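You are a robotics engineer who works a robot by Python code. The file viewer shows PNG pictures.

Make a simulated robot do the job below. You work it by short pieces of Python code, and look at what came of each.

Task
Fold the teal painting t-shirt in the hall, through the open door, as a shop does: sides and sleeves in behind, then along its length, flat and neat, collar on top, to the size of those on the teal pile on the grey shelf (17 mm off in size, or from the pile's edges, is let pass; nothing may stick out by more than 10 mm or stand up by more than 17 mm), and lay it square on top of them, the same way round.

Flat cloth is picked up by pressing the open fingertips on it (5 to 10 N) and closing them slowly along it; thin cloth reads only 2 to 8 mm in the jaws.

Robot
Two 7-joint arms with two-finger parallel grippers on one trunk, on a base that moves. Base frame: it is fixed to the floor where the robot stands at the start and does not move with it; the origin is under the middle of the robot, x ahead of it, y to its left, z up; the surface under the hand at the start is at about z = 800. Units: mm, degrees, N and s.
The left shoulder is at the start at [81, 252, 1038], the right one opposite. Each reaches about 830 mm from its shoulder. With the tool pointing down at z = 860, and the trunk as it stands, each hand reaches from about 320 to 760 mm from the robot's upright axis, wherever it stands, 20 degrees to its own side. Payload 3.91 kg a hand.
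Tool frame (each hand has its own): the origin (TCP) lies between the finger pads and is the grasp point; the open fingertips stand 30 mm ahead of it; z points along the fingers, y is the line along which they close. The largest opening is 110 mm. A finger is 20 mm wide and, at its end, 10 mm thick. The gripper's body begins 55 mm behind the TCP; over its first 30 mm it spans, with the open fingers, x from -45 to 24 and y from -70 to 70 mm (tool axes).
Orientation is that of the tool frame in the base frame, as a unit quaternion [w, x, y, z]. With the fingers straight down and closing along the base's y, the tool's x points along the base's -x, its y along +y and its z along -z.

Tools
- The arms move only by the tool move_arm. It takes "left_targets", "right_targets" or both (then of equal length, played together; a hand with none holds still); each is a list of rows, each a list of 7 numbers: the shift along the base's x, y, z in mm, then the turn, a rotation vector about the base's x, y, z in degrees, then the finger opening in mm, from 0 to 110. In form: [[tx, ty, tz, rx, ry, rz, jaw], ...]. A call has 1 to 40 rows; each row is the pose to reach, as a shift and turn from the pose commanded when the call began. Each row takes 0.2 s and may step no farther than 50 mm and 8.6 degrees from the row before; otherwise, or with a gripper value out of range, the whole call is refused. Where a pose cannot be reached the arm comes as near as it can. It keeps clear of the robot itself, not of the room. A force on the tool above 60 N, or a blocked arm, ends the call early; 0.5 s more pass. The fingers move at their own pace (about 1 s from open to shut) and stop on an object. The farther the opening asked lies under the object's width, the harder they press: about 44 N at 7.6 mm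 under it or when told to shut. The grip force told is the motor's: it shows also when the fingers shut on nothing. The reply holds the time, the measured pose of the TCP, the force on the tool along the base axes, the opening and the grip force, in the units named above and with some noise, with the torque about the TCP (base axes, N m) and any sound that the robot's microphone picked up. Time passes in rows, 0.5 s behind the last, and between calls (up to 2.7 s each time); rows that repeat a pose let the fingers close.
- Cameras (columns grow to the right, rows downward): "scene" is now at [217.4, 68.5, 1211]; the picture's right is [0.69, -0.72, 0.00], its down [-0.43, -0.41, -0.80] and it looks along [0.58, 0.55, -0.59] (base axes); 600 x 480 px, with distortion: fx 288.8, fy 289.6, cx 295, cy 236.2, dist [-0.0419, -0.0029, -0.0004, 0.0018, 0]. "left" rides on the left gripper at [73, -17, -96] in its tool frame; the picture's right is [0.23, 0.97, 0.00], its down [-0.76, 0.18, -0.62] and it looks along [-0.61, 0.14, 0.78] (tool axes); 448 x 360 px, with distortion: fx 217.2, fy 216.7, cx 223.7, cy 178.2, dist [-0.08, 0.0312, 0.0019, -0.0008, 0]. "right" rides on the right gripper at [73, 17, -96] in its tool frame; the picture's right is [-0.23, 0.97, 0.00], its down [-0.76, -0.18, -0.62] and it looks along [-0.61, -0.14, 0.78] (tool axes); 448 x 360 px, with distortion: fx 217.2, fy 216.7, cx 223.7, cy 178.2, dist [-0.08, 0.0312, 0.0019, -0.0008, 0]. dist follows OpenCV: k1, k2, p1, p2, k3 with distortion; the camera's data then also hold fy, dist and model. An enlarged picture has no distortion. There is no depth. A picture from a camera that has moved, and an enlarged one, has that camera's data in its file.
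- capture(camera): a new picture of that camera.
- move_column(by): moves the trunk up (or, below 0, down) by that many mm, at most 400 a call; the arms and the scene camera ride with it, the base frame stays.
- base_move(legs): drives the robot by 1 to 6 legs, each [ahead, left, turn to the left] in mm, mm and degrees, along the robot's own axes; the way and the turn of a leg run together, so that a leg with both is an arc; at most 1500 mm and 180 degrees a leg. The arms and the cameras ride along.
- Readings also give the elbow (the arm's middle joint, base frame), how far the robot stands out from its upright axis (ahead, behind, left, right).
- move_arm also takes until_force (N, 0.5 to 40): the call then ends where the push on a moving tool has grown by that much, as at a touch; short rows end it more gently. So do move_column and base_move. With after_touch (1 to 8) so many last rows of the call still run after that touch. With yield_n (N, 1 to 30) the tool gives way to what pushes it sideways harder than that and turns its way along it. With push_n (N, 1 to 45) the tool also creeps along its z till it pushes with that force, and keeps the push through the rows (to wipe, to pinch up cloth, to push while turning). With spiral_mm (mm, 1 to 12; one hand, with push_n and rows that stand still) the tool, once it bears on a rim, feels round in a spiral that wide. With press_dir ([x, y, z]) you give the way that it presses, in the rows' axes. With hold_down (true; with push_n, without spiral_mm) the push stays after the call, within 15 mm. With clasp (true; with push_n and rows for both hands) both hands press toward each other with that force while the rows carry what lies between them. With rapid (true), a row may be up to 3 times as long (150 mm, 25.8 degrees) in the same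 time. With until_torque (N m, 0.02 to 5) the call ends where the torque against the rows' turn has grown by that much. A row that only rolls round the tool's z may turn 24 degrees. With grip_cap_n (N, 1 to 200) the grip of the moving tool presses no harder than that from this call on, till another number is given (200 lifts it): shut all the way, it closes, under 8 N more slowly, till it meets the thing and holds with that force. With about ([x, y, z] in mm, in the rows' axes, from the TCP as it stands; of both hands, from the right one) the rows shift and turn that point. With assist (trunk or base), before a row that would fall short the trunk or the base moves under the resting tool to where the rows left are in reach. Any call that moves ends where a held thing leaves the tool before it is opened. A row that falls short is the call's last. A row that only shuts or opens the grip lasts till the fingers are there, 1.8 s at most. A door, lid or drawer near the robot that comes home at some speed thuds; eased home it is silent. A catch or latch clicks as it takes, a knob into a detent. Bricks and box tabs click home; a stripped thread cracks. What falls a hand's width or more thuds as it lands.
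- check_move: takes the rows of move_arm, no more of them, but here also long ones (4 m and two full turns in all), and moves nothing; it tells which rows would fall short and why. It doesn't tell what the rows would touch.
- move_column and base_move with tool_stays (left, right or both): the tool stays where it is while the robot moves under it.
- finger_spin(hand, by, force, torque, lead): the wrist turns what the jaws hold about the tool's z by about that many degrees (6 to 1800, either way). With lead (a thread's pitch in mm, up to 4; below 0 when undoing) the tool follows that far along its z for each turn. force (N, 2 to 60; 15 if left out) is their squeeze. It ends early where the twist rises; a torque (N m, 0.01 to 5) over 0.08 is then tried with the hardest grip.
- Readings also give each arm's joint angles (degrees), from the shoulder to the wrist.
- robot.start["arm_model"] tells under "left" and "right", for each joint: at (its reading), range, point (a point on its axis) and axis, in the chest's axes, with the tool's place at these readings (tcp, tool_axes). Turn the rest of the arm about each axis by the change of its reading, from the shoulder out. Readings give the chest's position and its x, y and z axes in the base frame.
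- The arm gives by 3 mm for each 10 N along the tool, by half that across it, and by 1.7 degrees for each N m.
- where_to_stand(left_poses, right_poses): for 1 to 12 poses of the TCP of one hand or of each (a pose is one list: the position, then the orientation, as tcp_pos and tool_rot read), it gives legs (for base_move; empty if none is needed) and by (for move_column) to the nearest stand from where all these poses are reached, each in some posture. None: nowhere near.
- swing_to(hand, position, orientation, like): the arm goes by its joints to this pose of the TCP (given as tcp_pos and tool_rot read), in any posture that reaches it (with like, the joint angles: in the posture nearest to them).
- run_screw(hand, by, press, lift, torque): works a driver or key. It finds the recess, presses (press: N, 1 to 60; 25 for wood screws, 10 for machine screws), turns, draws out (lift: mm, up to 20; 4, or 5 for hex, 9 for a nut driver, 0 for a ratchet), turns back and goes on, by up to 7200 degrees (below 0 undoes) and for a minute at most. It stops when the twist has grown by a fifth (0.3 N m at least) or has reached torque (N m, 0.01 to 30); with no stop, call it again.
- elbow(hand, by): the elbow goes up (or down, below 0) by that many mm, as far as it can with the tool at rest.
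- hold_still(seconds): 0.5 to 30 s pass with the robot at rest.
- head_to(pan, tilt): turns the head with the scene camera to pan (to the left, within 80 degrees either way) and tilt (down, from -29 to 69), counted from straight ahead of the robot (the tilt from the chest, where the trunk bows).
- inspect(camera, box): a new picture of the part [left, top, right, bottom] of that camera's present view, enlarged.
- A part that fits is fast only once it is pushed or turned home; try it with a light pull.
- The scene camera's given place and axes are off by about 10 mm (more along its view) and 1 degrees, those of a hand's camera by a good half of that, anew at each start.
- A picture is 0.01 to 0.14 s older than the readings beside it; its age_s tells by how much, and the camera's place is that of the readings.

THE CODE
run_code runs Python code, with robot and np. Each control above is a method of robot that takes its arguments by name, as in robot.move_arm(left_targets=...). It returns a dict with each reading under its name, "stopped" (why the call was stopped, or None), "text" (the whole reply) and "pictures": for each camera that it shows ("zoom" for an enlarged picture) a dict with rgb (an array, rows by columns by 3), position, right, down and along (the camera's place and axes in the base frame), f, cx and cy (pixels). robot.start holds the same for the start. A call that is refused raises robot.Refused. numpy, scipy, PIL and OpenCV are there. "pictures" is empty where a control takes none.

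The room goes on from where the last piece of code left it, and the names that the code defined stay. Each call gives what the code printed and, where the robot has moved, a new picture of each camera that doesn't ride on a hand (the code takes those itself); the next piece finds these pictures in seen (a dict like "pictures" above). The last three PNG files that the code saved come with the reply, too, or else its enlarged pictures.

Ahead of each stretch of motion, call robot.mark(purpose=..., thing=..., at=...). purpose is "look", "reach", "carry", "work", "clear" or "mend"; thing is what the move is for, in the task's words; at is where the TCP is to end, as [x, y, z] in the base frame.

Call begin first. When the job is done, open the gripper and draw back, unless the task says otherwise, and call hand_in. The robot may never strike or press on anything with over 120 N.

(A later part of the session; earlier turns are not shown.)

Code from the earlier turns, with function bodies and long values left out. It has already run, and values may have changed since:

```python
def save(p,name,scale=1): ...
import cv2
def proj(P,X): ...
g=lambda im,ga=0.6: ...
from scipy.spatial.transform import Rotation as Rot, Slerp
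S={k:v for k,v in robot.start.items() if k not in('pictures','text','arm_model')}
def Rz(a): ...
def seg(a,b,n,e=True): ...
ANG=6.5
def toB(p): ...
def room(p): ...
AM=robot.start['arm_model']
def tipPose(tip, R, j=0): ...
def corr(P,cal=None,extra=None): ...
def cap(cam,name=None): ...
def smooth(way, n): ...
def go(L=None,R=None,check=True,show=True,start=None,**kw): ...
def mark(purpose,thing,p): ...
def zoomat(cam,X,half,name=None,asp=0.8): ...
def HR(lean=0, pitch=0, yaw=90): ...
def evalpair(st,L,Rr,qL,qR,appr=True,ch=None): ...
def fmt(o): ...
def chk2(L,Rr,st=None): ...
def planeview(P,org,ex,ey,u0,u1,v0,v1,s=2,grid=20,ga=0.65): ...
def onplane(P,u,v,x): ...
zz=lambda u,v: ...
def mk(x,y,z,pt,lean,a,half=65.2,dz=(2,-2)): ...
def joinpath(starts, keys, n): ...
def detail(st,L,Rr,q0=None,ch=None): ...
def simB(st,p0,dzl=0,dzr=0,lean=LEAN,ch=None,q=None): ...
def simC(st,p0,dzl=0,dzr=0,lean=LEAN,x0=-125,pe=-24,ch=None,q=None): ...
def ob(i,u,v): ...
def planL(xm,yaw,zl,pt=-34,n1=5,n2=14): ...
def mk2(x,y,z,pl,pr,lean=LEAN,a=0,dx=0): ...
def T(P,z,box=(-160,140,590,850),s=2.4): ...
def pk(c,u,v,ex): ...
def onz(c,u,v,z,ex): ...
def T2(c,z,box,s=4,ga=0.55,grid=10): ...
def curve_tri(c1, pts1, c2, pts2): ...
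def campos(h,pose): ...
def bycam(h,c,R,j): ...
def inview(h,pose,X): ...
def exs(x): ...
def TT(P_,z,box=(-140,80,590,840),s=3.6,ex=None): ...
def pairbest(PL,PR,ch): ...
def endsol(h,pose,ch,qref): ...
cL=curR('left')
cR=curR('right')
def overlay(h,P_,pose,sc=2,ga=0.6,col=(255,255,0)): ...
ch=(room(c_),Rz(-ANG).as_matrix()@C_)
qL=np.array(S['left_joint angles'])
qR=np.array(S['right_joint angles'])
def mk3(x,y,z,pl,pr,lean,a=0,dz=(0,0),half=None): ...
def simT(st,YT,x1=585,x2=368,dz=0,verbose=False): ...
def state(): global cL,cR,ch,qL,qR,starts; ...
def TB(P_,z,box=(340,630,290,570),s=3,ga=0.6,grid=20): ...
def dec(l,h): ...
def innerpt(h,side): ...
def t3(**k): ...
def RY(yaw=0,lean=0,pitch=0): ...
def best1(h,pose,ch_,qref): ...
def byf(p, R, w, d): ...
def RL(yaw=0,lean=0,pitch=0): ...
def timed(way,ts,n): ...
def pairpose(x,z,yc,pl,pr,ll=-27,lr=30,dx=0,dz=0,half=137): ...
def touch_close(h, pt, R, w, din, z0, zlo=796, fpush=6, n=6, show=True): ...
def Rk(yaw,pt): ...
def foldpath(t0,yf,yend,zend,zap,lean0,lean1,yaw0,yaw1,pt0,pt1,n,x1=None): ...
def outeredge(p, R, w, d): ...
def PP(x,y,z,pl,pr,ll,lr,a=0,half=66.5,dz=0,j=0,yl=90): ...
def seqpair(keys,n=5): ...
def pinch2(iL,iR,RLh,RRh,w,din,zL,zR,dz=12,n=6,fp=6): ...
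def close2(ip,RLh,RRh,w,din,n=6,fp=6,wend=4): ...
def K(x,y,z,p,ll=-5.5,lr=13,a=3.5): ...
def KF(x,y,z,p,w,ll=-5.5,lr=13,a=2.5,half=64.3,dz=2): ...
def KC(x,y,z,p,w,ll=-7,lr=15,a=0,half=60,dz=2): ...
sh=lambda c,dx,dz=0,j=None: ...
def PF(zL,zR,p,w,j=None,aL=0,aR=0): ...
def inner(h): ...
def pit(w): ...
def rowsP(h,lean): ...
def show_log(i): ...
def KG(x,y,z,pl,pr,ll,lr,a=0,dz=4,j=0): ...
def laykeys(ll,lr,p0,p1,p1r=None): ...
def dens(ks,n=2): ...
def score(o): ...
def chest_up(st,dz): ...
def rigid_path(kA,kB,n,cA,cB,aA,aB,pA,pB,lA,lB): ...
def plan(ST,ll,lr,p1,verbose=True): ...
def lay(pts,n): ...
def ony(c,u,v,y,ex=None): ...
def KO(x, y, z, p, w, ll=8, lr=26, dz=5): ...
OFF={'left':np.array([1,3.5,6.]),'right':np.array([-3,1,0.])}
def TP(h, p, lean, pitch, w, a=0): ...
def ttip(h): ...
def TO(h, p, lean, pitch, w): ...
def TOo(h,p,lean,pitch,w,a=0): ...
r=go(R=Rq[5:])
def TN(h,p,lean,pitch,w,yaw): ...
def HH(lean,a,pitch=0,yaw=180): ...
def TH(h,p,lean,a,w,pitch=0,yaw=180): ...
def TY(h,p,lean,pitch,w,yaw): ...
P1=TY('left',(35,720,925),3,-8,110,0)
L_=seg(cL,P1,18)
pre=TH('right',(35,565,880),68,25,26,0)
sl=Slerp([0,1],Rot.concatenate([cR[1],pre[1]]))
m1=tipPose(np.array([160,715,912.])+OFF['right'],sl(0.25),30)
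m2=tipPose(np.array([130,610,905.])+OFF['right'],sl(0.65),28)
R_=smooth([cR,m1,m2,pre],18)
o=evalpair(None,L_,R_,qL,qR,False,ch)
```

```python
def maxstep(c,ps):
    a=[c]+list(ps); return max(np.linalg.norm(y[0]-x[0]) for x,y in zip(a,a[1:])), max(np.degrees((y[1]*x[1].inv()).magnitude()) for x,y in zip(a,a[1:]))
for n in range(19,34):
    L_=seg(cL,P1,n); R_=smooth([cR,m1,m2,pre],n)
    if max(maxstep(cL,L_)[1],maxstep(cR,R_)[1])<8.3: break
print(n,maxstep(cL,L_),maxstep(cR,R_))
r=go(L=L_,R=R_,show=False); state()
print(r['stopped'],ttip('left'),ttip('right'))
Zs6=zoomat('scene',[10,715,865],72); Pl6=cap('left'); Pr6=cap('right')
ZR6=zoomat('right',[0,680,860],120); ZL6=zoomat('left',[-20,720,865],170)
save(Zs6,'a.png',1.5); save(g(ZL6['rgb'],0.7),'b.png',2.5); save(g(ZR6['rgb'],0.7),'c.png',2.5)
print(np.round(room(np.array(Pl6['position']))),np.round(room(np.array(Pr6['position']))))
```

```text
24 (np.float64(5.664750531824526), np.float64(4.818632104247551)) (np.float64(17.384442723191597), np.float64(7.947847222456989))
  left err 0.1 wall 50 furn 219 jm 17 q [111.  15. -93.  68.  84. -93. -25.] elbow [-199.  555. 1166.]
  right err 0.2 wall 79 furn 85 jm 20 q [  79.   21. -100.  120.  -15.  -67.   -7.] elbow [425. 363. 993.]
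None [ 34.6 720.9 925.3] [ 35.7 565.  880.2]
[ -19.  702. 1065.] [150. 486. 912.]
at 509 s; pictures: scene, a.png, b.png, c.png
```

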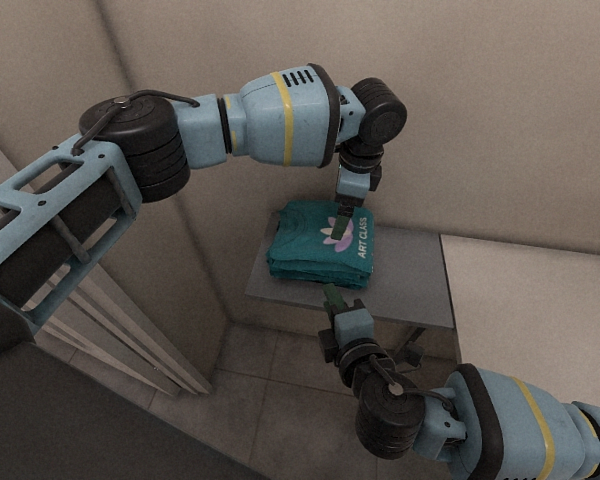

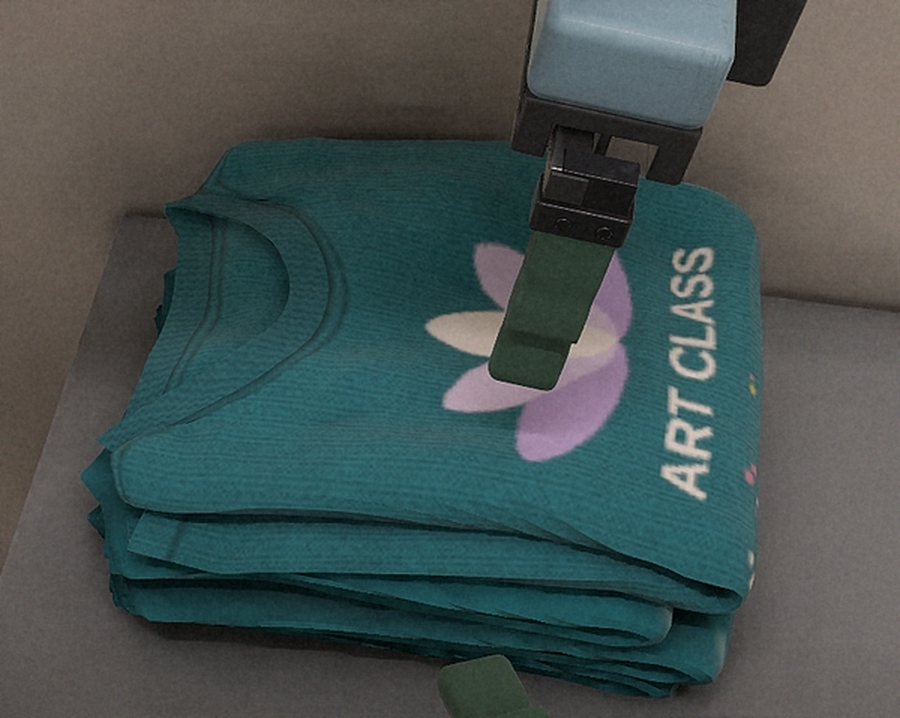

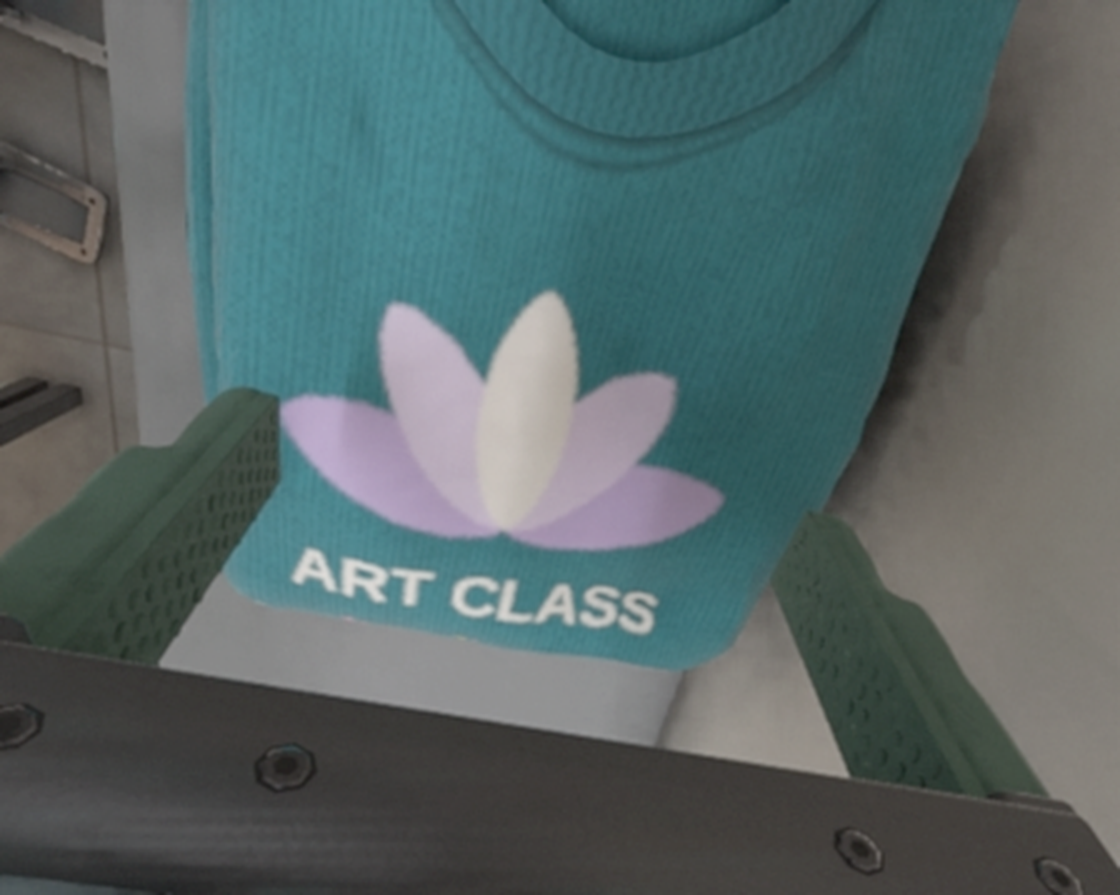

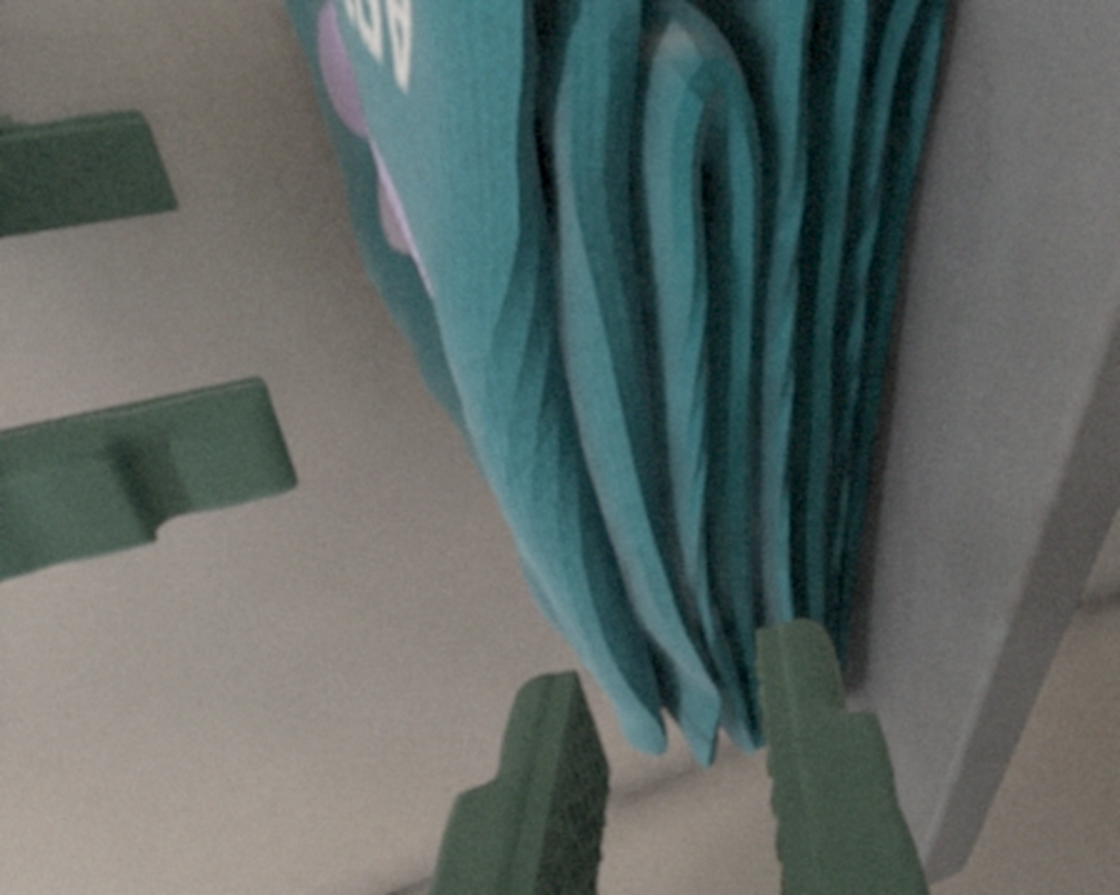

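```python
def SV(P_,y,box=(-130,140,790,930),s=6,ga=0.7,ex=None,grid=20):
    Pc=corr(P_); x0,x1,z0,z1=box
    xs=np.arange(x0,x1,1/s); zs=np.arange(z1,z0,-1/s); X,Z=np.meshgrid(xs,zs)
    Q=np.c_[X.ravel(),np.full(X.size,y),Z.ravel()]
    if ex is not None: Q=Q-np.array(ex[:3])
    B=Rz(ANG).apply(Q); uv=proj(Pc,B).astype(np.float32)
    im=cv2.remap(g(P_['rgb'],ga),uv[:,0].reshape(X.shape),uv[:,1].reshape(X.shape),cv2.INTER_CUBIC); im=np.ascontiguousarray(im)
    for x in range(int(np.ceil(x0/grid)*grid),x1,grid):
        cv2.putText(im,str(x),(int((x-x0)*s)+2,12),0,0.45,(255,255,0),1)
        for z in range(int(np.ceil(z0/10)*10),z1,10): cv2.circle(im,(int((x-x0)*s),int((z1-z)*s)),1,(255,255,0),-1)
    for z in range(int(np.ceil(z0/10)*10),z1,10): cv2.putText(im,str(z),(2,int((z1-z)*s)+4),0,0.45,(255,255,0),1)
    return im
print(toB([10,20,30]),Rz(ANG).apply([10,20,30]))
ZR6b=zoomat('right',[20,635,850],105)
save(SV(Pr6,636),'a.png'); save(SV(ZR6b,636),'b.png'); save(np.rot90(g(Pr6['rgb'],0.7),-1).copy(),'c.png',2.5)
```

```text
[ 7.7 21.  30. ] [ 7.7 21.  30. ]
at 509 s; pictures: a.png, b.png, c.png
```

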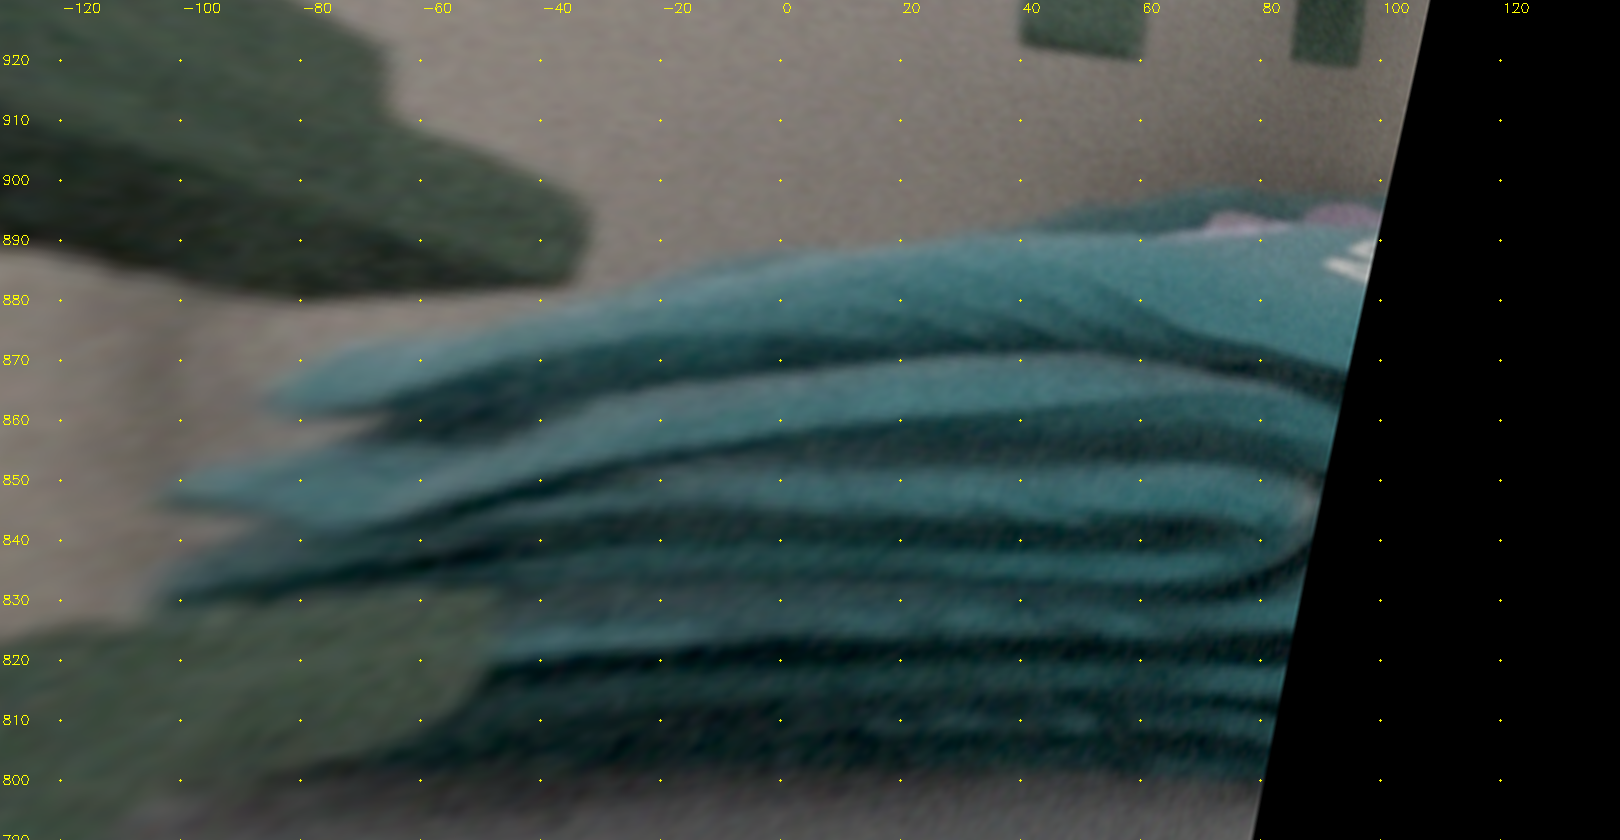

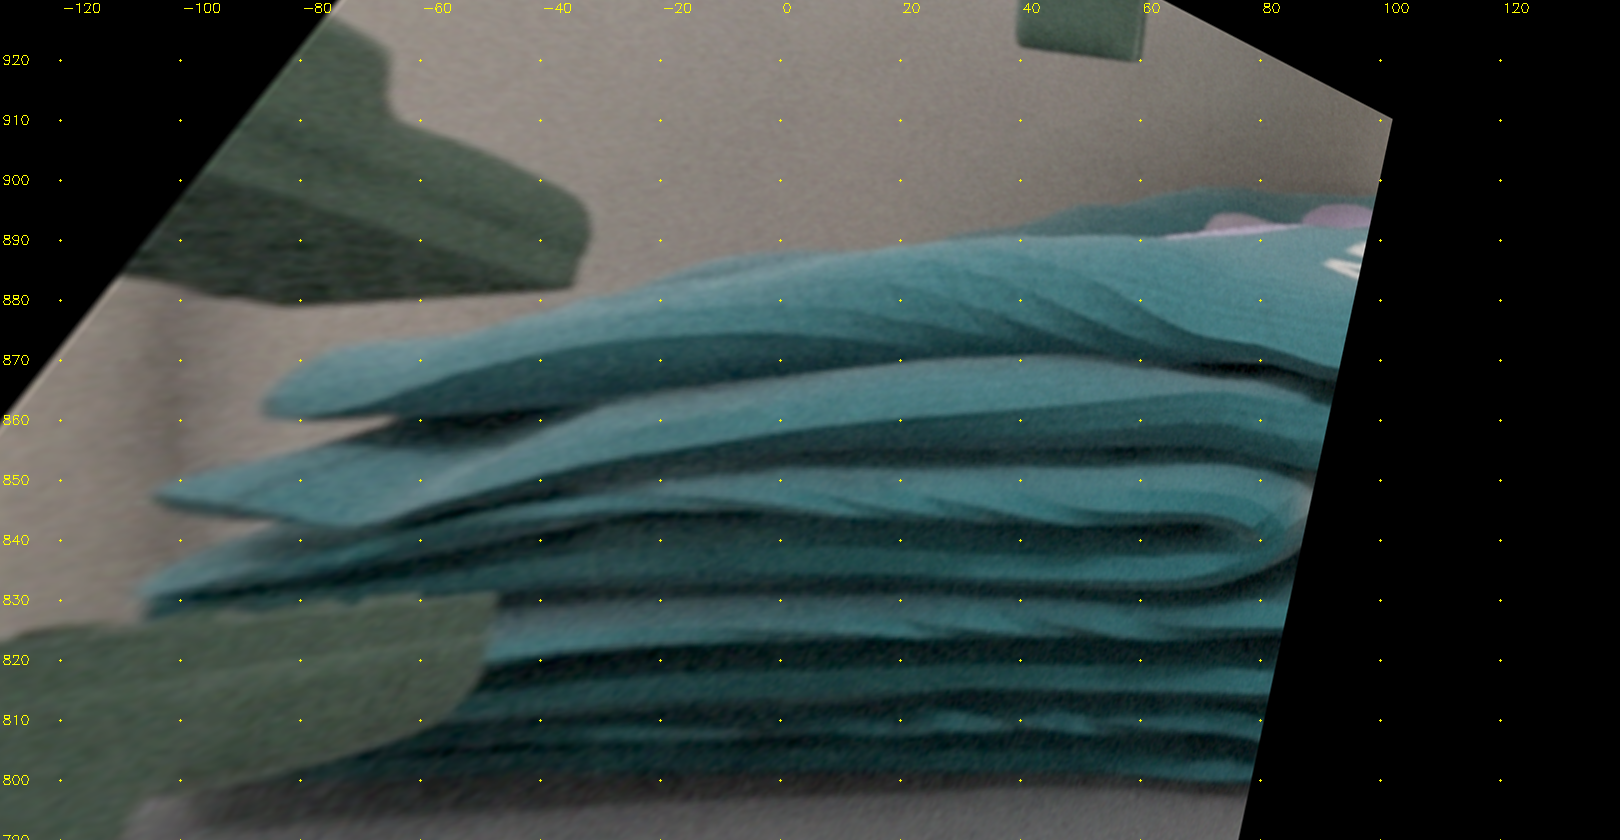

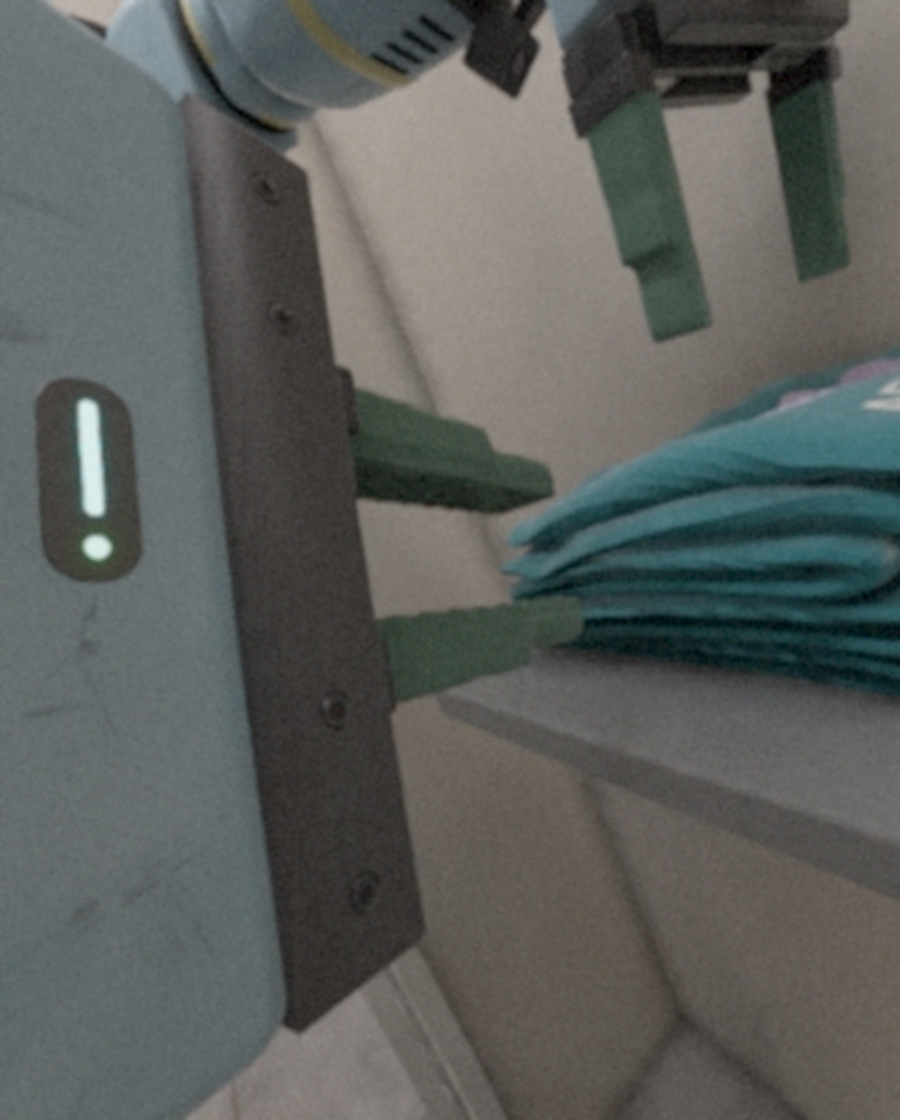

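```python
state()
a=TY('left',(38,718,893),2,-8,110,0); b=TY('left',(38,718,850),2,-8,110,0)
mark('work','teal t-shirt (press it flat)',b[0])
L_=seg(cL,a,3)+seg(a,b,6,False)
r=go(L=L_,show=False,until_force=7); state()
print(r['stopped'],ttip('left'),S['left_wrist_force'])
Zs7=zoomat('scene',[10,715,865],72); ZR7=zoomat('right',[20,635,850],105); ZL7=zoomat('left',[10,720,865],200)
save(Zs7,'a.png',1.5); save(SV(ZR7,636),'b.png'); save(g(ZL7['rgb'],0.7),'c.png',2.5)
```

```text
left err 0.2 wall 53 furn 152 jm 22 q [105.  12. -95.  64.  80. -87. -26.] elbow [-188.  552. 1125.]
None [ 38.5 717.4 851.4] [-0.4, -0.5, 3.9]
at 513 s; pictures: scene, a.png, b.png, c.png
```

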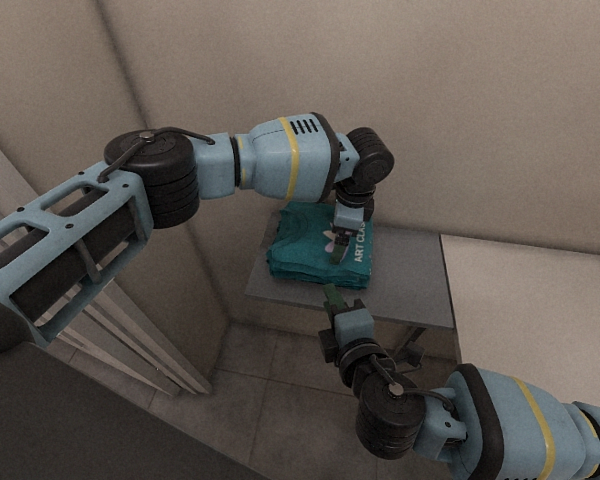

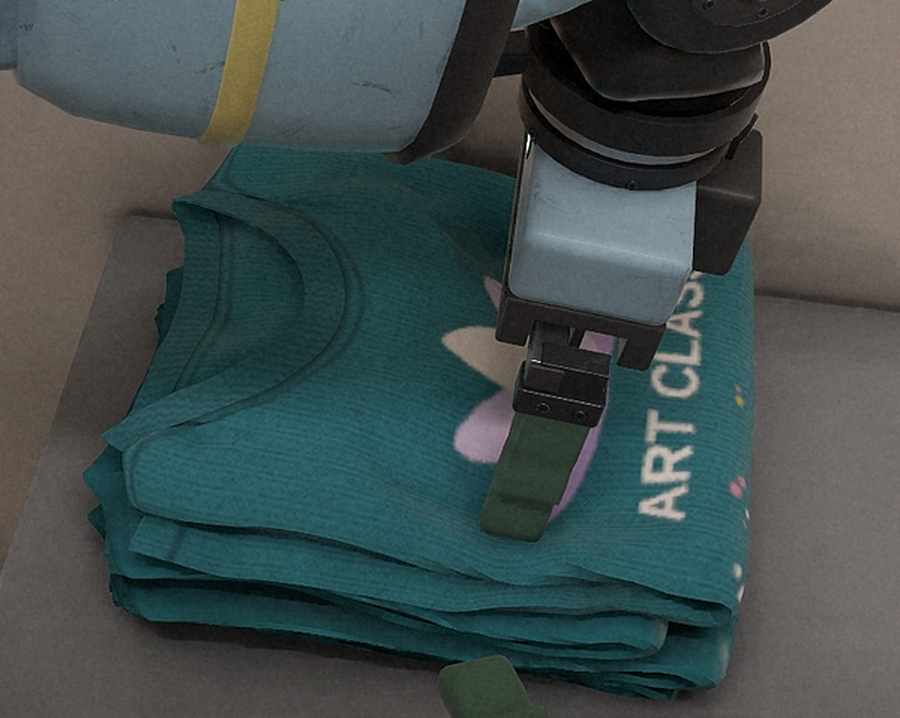

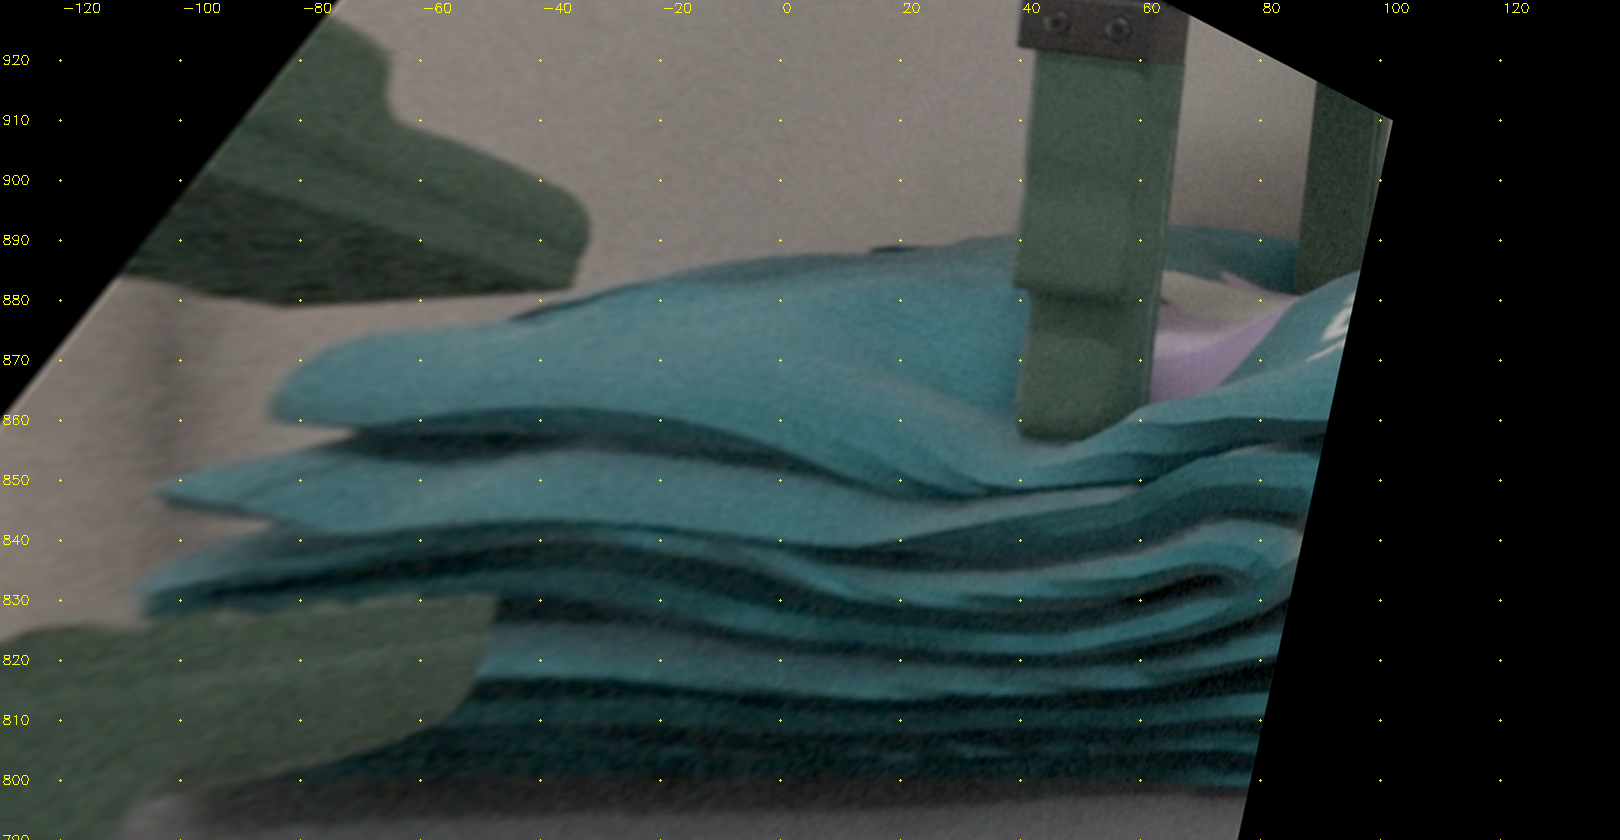

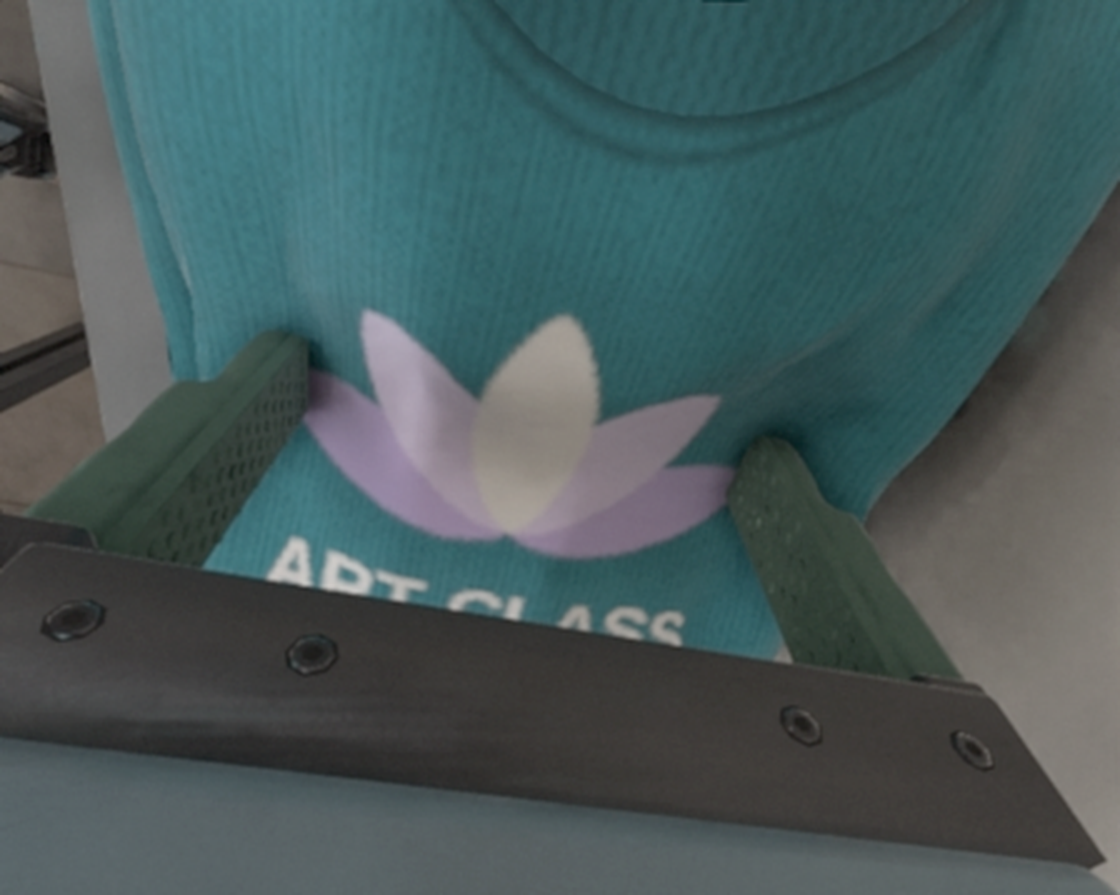

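```python
state()
a=TY('left',(38,718,895),2,-8,110,0); b=TY('left',(-18,718,915),2,-8,110,0)
mark('work','teal t-shirt (press it flat)',b[0])
L_=smooth([cL,a,b],9)
print([tuple(np.round(p[0]+p[1].apply([0,0,30])-OFF['left'])) for p in L_])
r=go(L=L_,show=False); state()
print(r['stopped'],ttip('left'),S['left_wrist_force'])
Zs8=zoomat('scene',[10,715,865],72); ZR8=zoomat('right',[20,635,850],105); ZL8=zoomat('left',[-10,720,865],200)
save(Zs8,'a.png',1.5); save(SV(ZR8,636),'b.png'); save(g(ZL8['rgb'],0.7),'c.png',2.5)
```

```text
[(np.float64(38.0), np.float64(718.0), np.float64(861.0)), (np.float64(38.0), np.float64(718.0), np.float64(873.0)), (np.float64(38.0), np.float64(718.0), np.float64(885.0)), (np.float64(38.0), np.float64(718.0), np.float64(895.0)), (np.float64(33.0), np.float64(718.0), np.float64(903.0)), (np.float64(21.0), np.float64(718.0), np.float64(909.0)), (np.float64(7.0), np.float64(718.0), np.float64(913.0)), (np.float64(-7.0), np.float64(718.0), np.float64(915.0)), (np.float64(-18.0), np.float64(718.0), np.float64(915.0))]
  left err 0.3 wall 53 furn 163 jm 22 q [110.  23. -92.  76.  83. -92. -26.] elbow [-249.  553. 1160.]
None [-18.5 717.8 913.5] [0.0, -0.6, 0.6]
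at 515 s; pictures: scene, a.png, b.png, c.png
```

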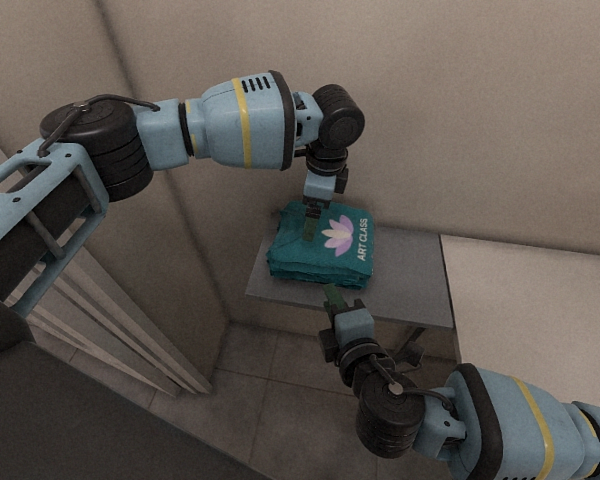

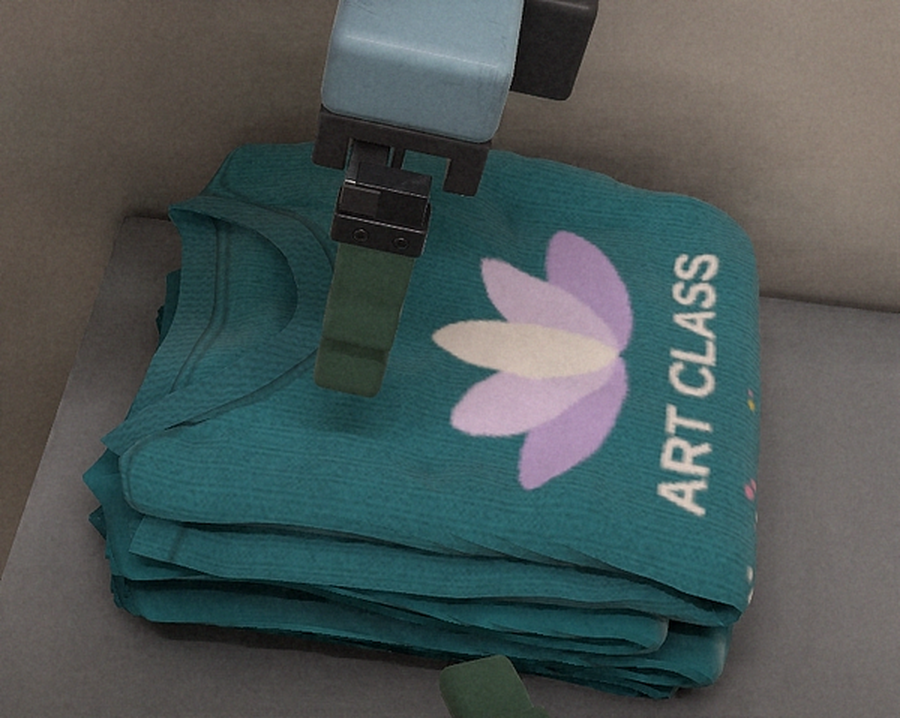

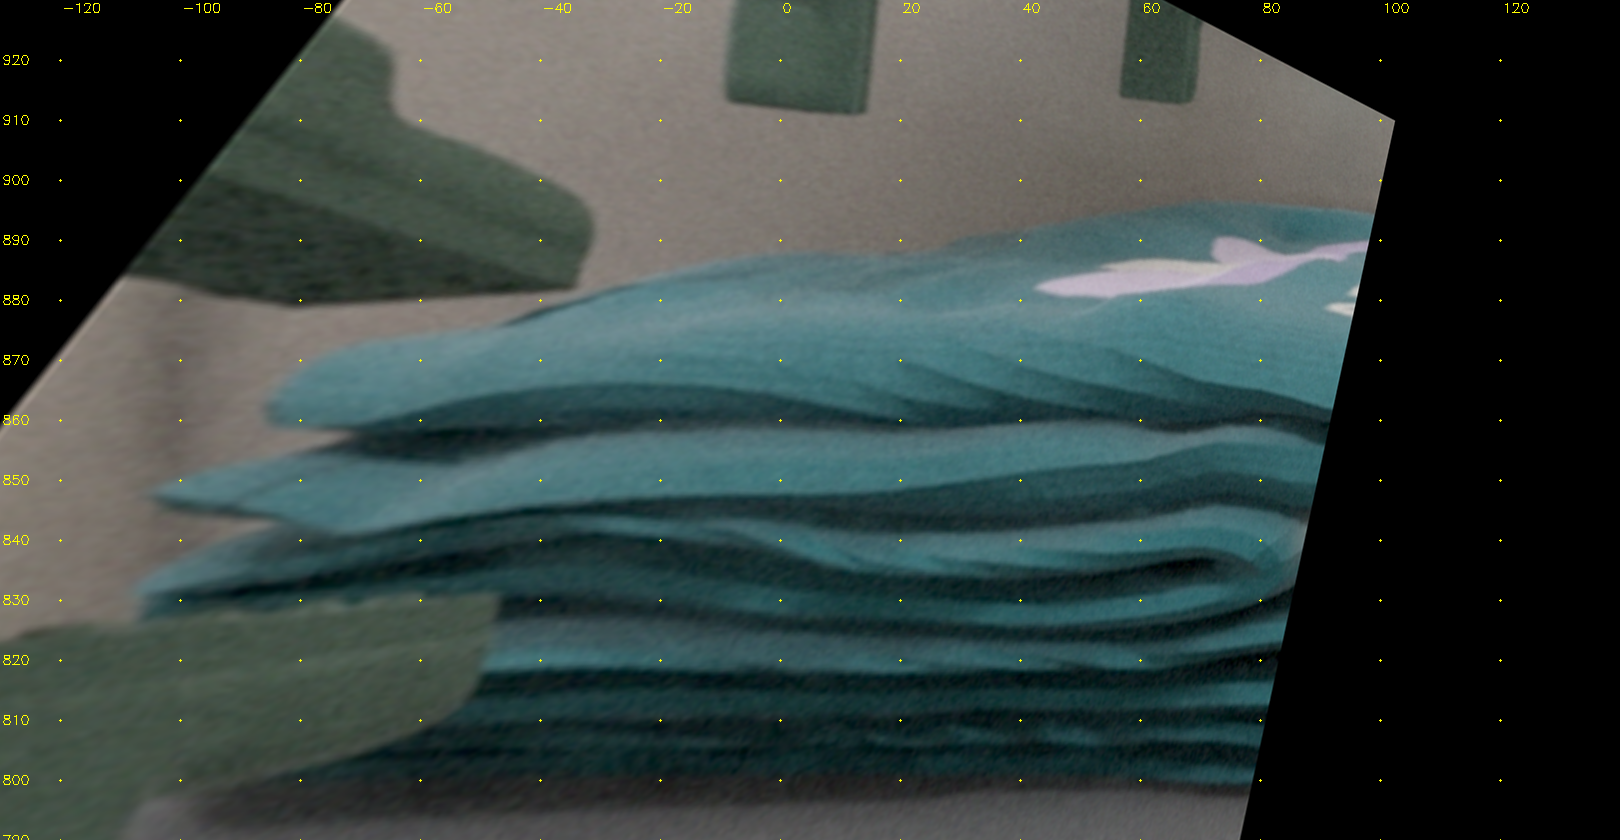

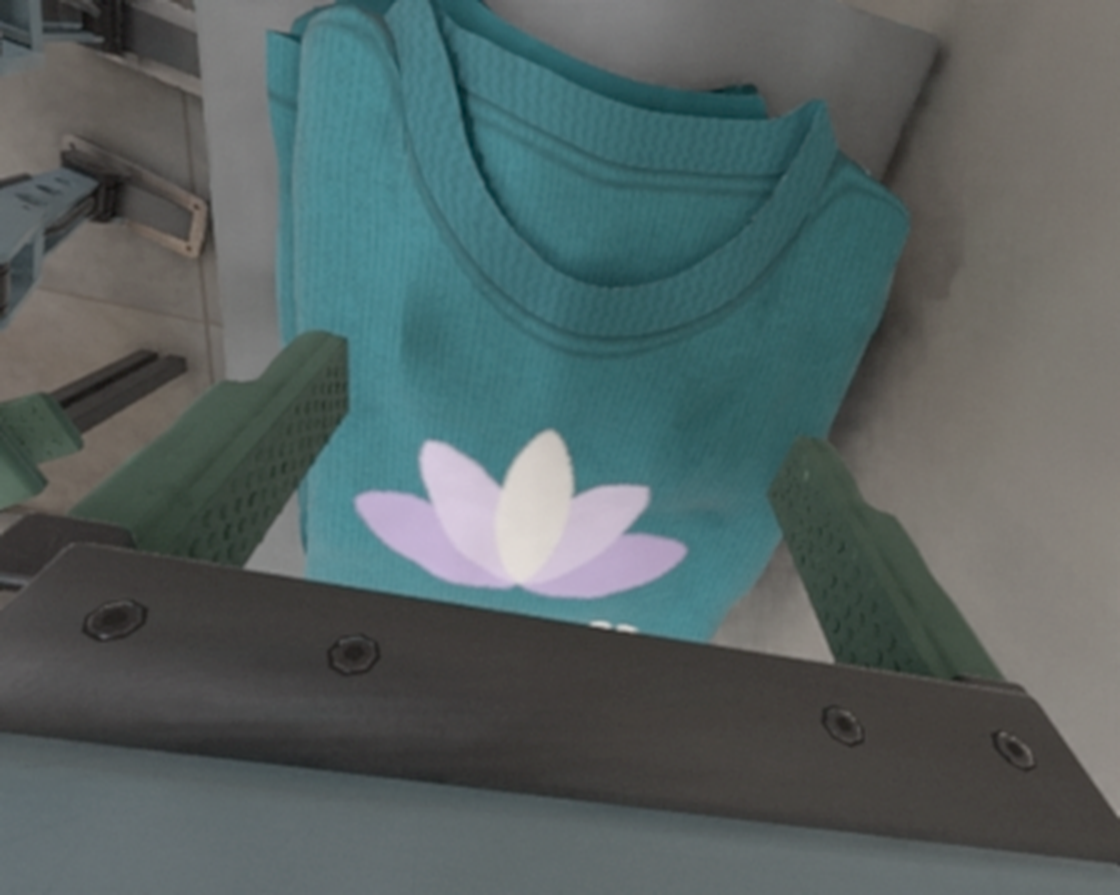

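```python
state()
a=TY('left',(-18,720,888),2,-8,110,0); b=TY('left',(-18,720,848),2,-8,110,0)
mark('work','teal t-shirt (press it flat)',b[0])
L_=seg(cL,a,2,False)+seg(a,b,6,False)
r=go(L=L_,show=False,until_force=7); state()
print(r['stopped'],ttip('left'),S['left_wrist_force'])
Zs9=zoomat('scene',[10,715,865],72); ZR9=zoomat('right',[20,635,850],105); ZL9=zoomat('left',[-30,720,865],220)
save(Zs9,'a.png',1.5); save(SV(ZR9,636),'b.png'); save(g(ZL9['rgb'],0.7),'c.png',2.5)
```

```text
left err 0.2 wall 51 furn 150 jm 24 q [104.  22. -95.  72.  79. -86. -27.] elbow [-241.  550. 1127.]
stopped in row 8 (left hand): the force on the tool changed by as much as was asked; the commanded pose now lies on the row's line, as far along as the tool got [-16.5 720.3 852.8] [-0.3, -0.3, 4.9]
at 519 s; pictures: scene, a.png, b.png, c.png
```

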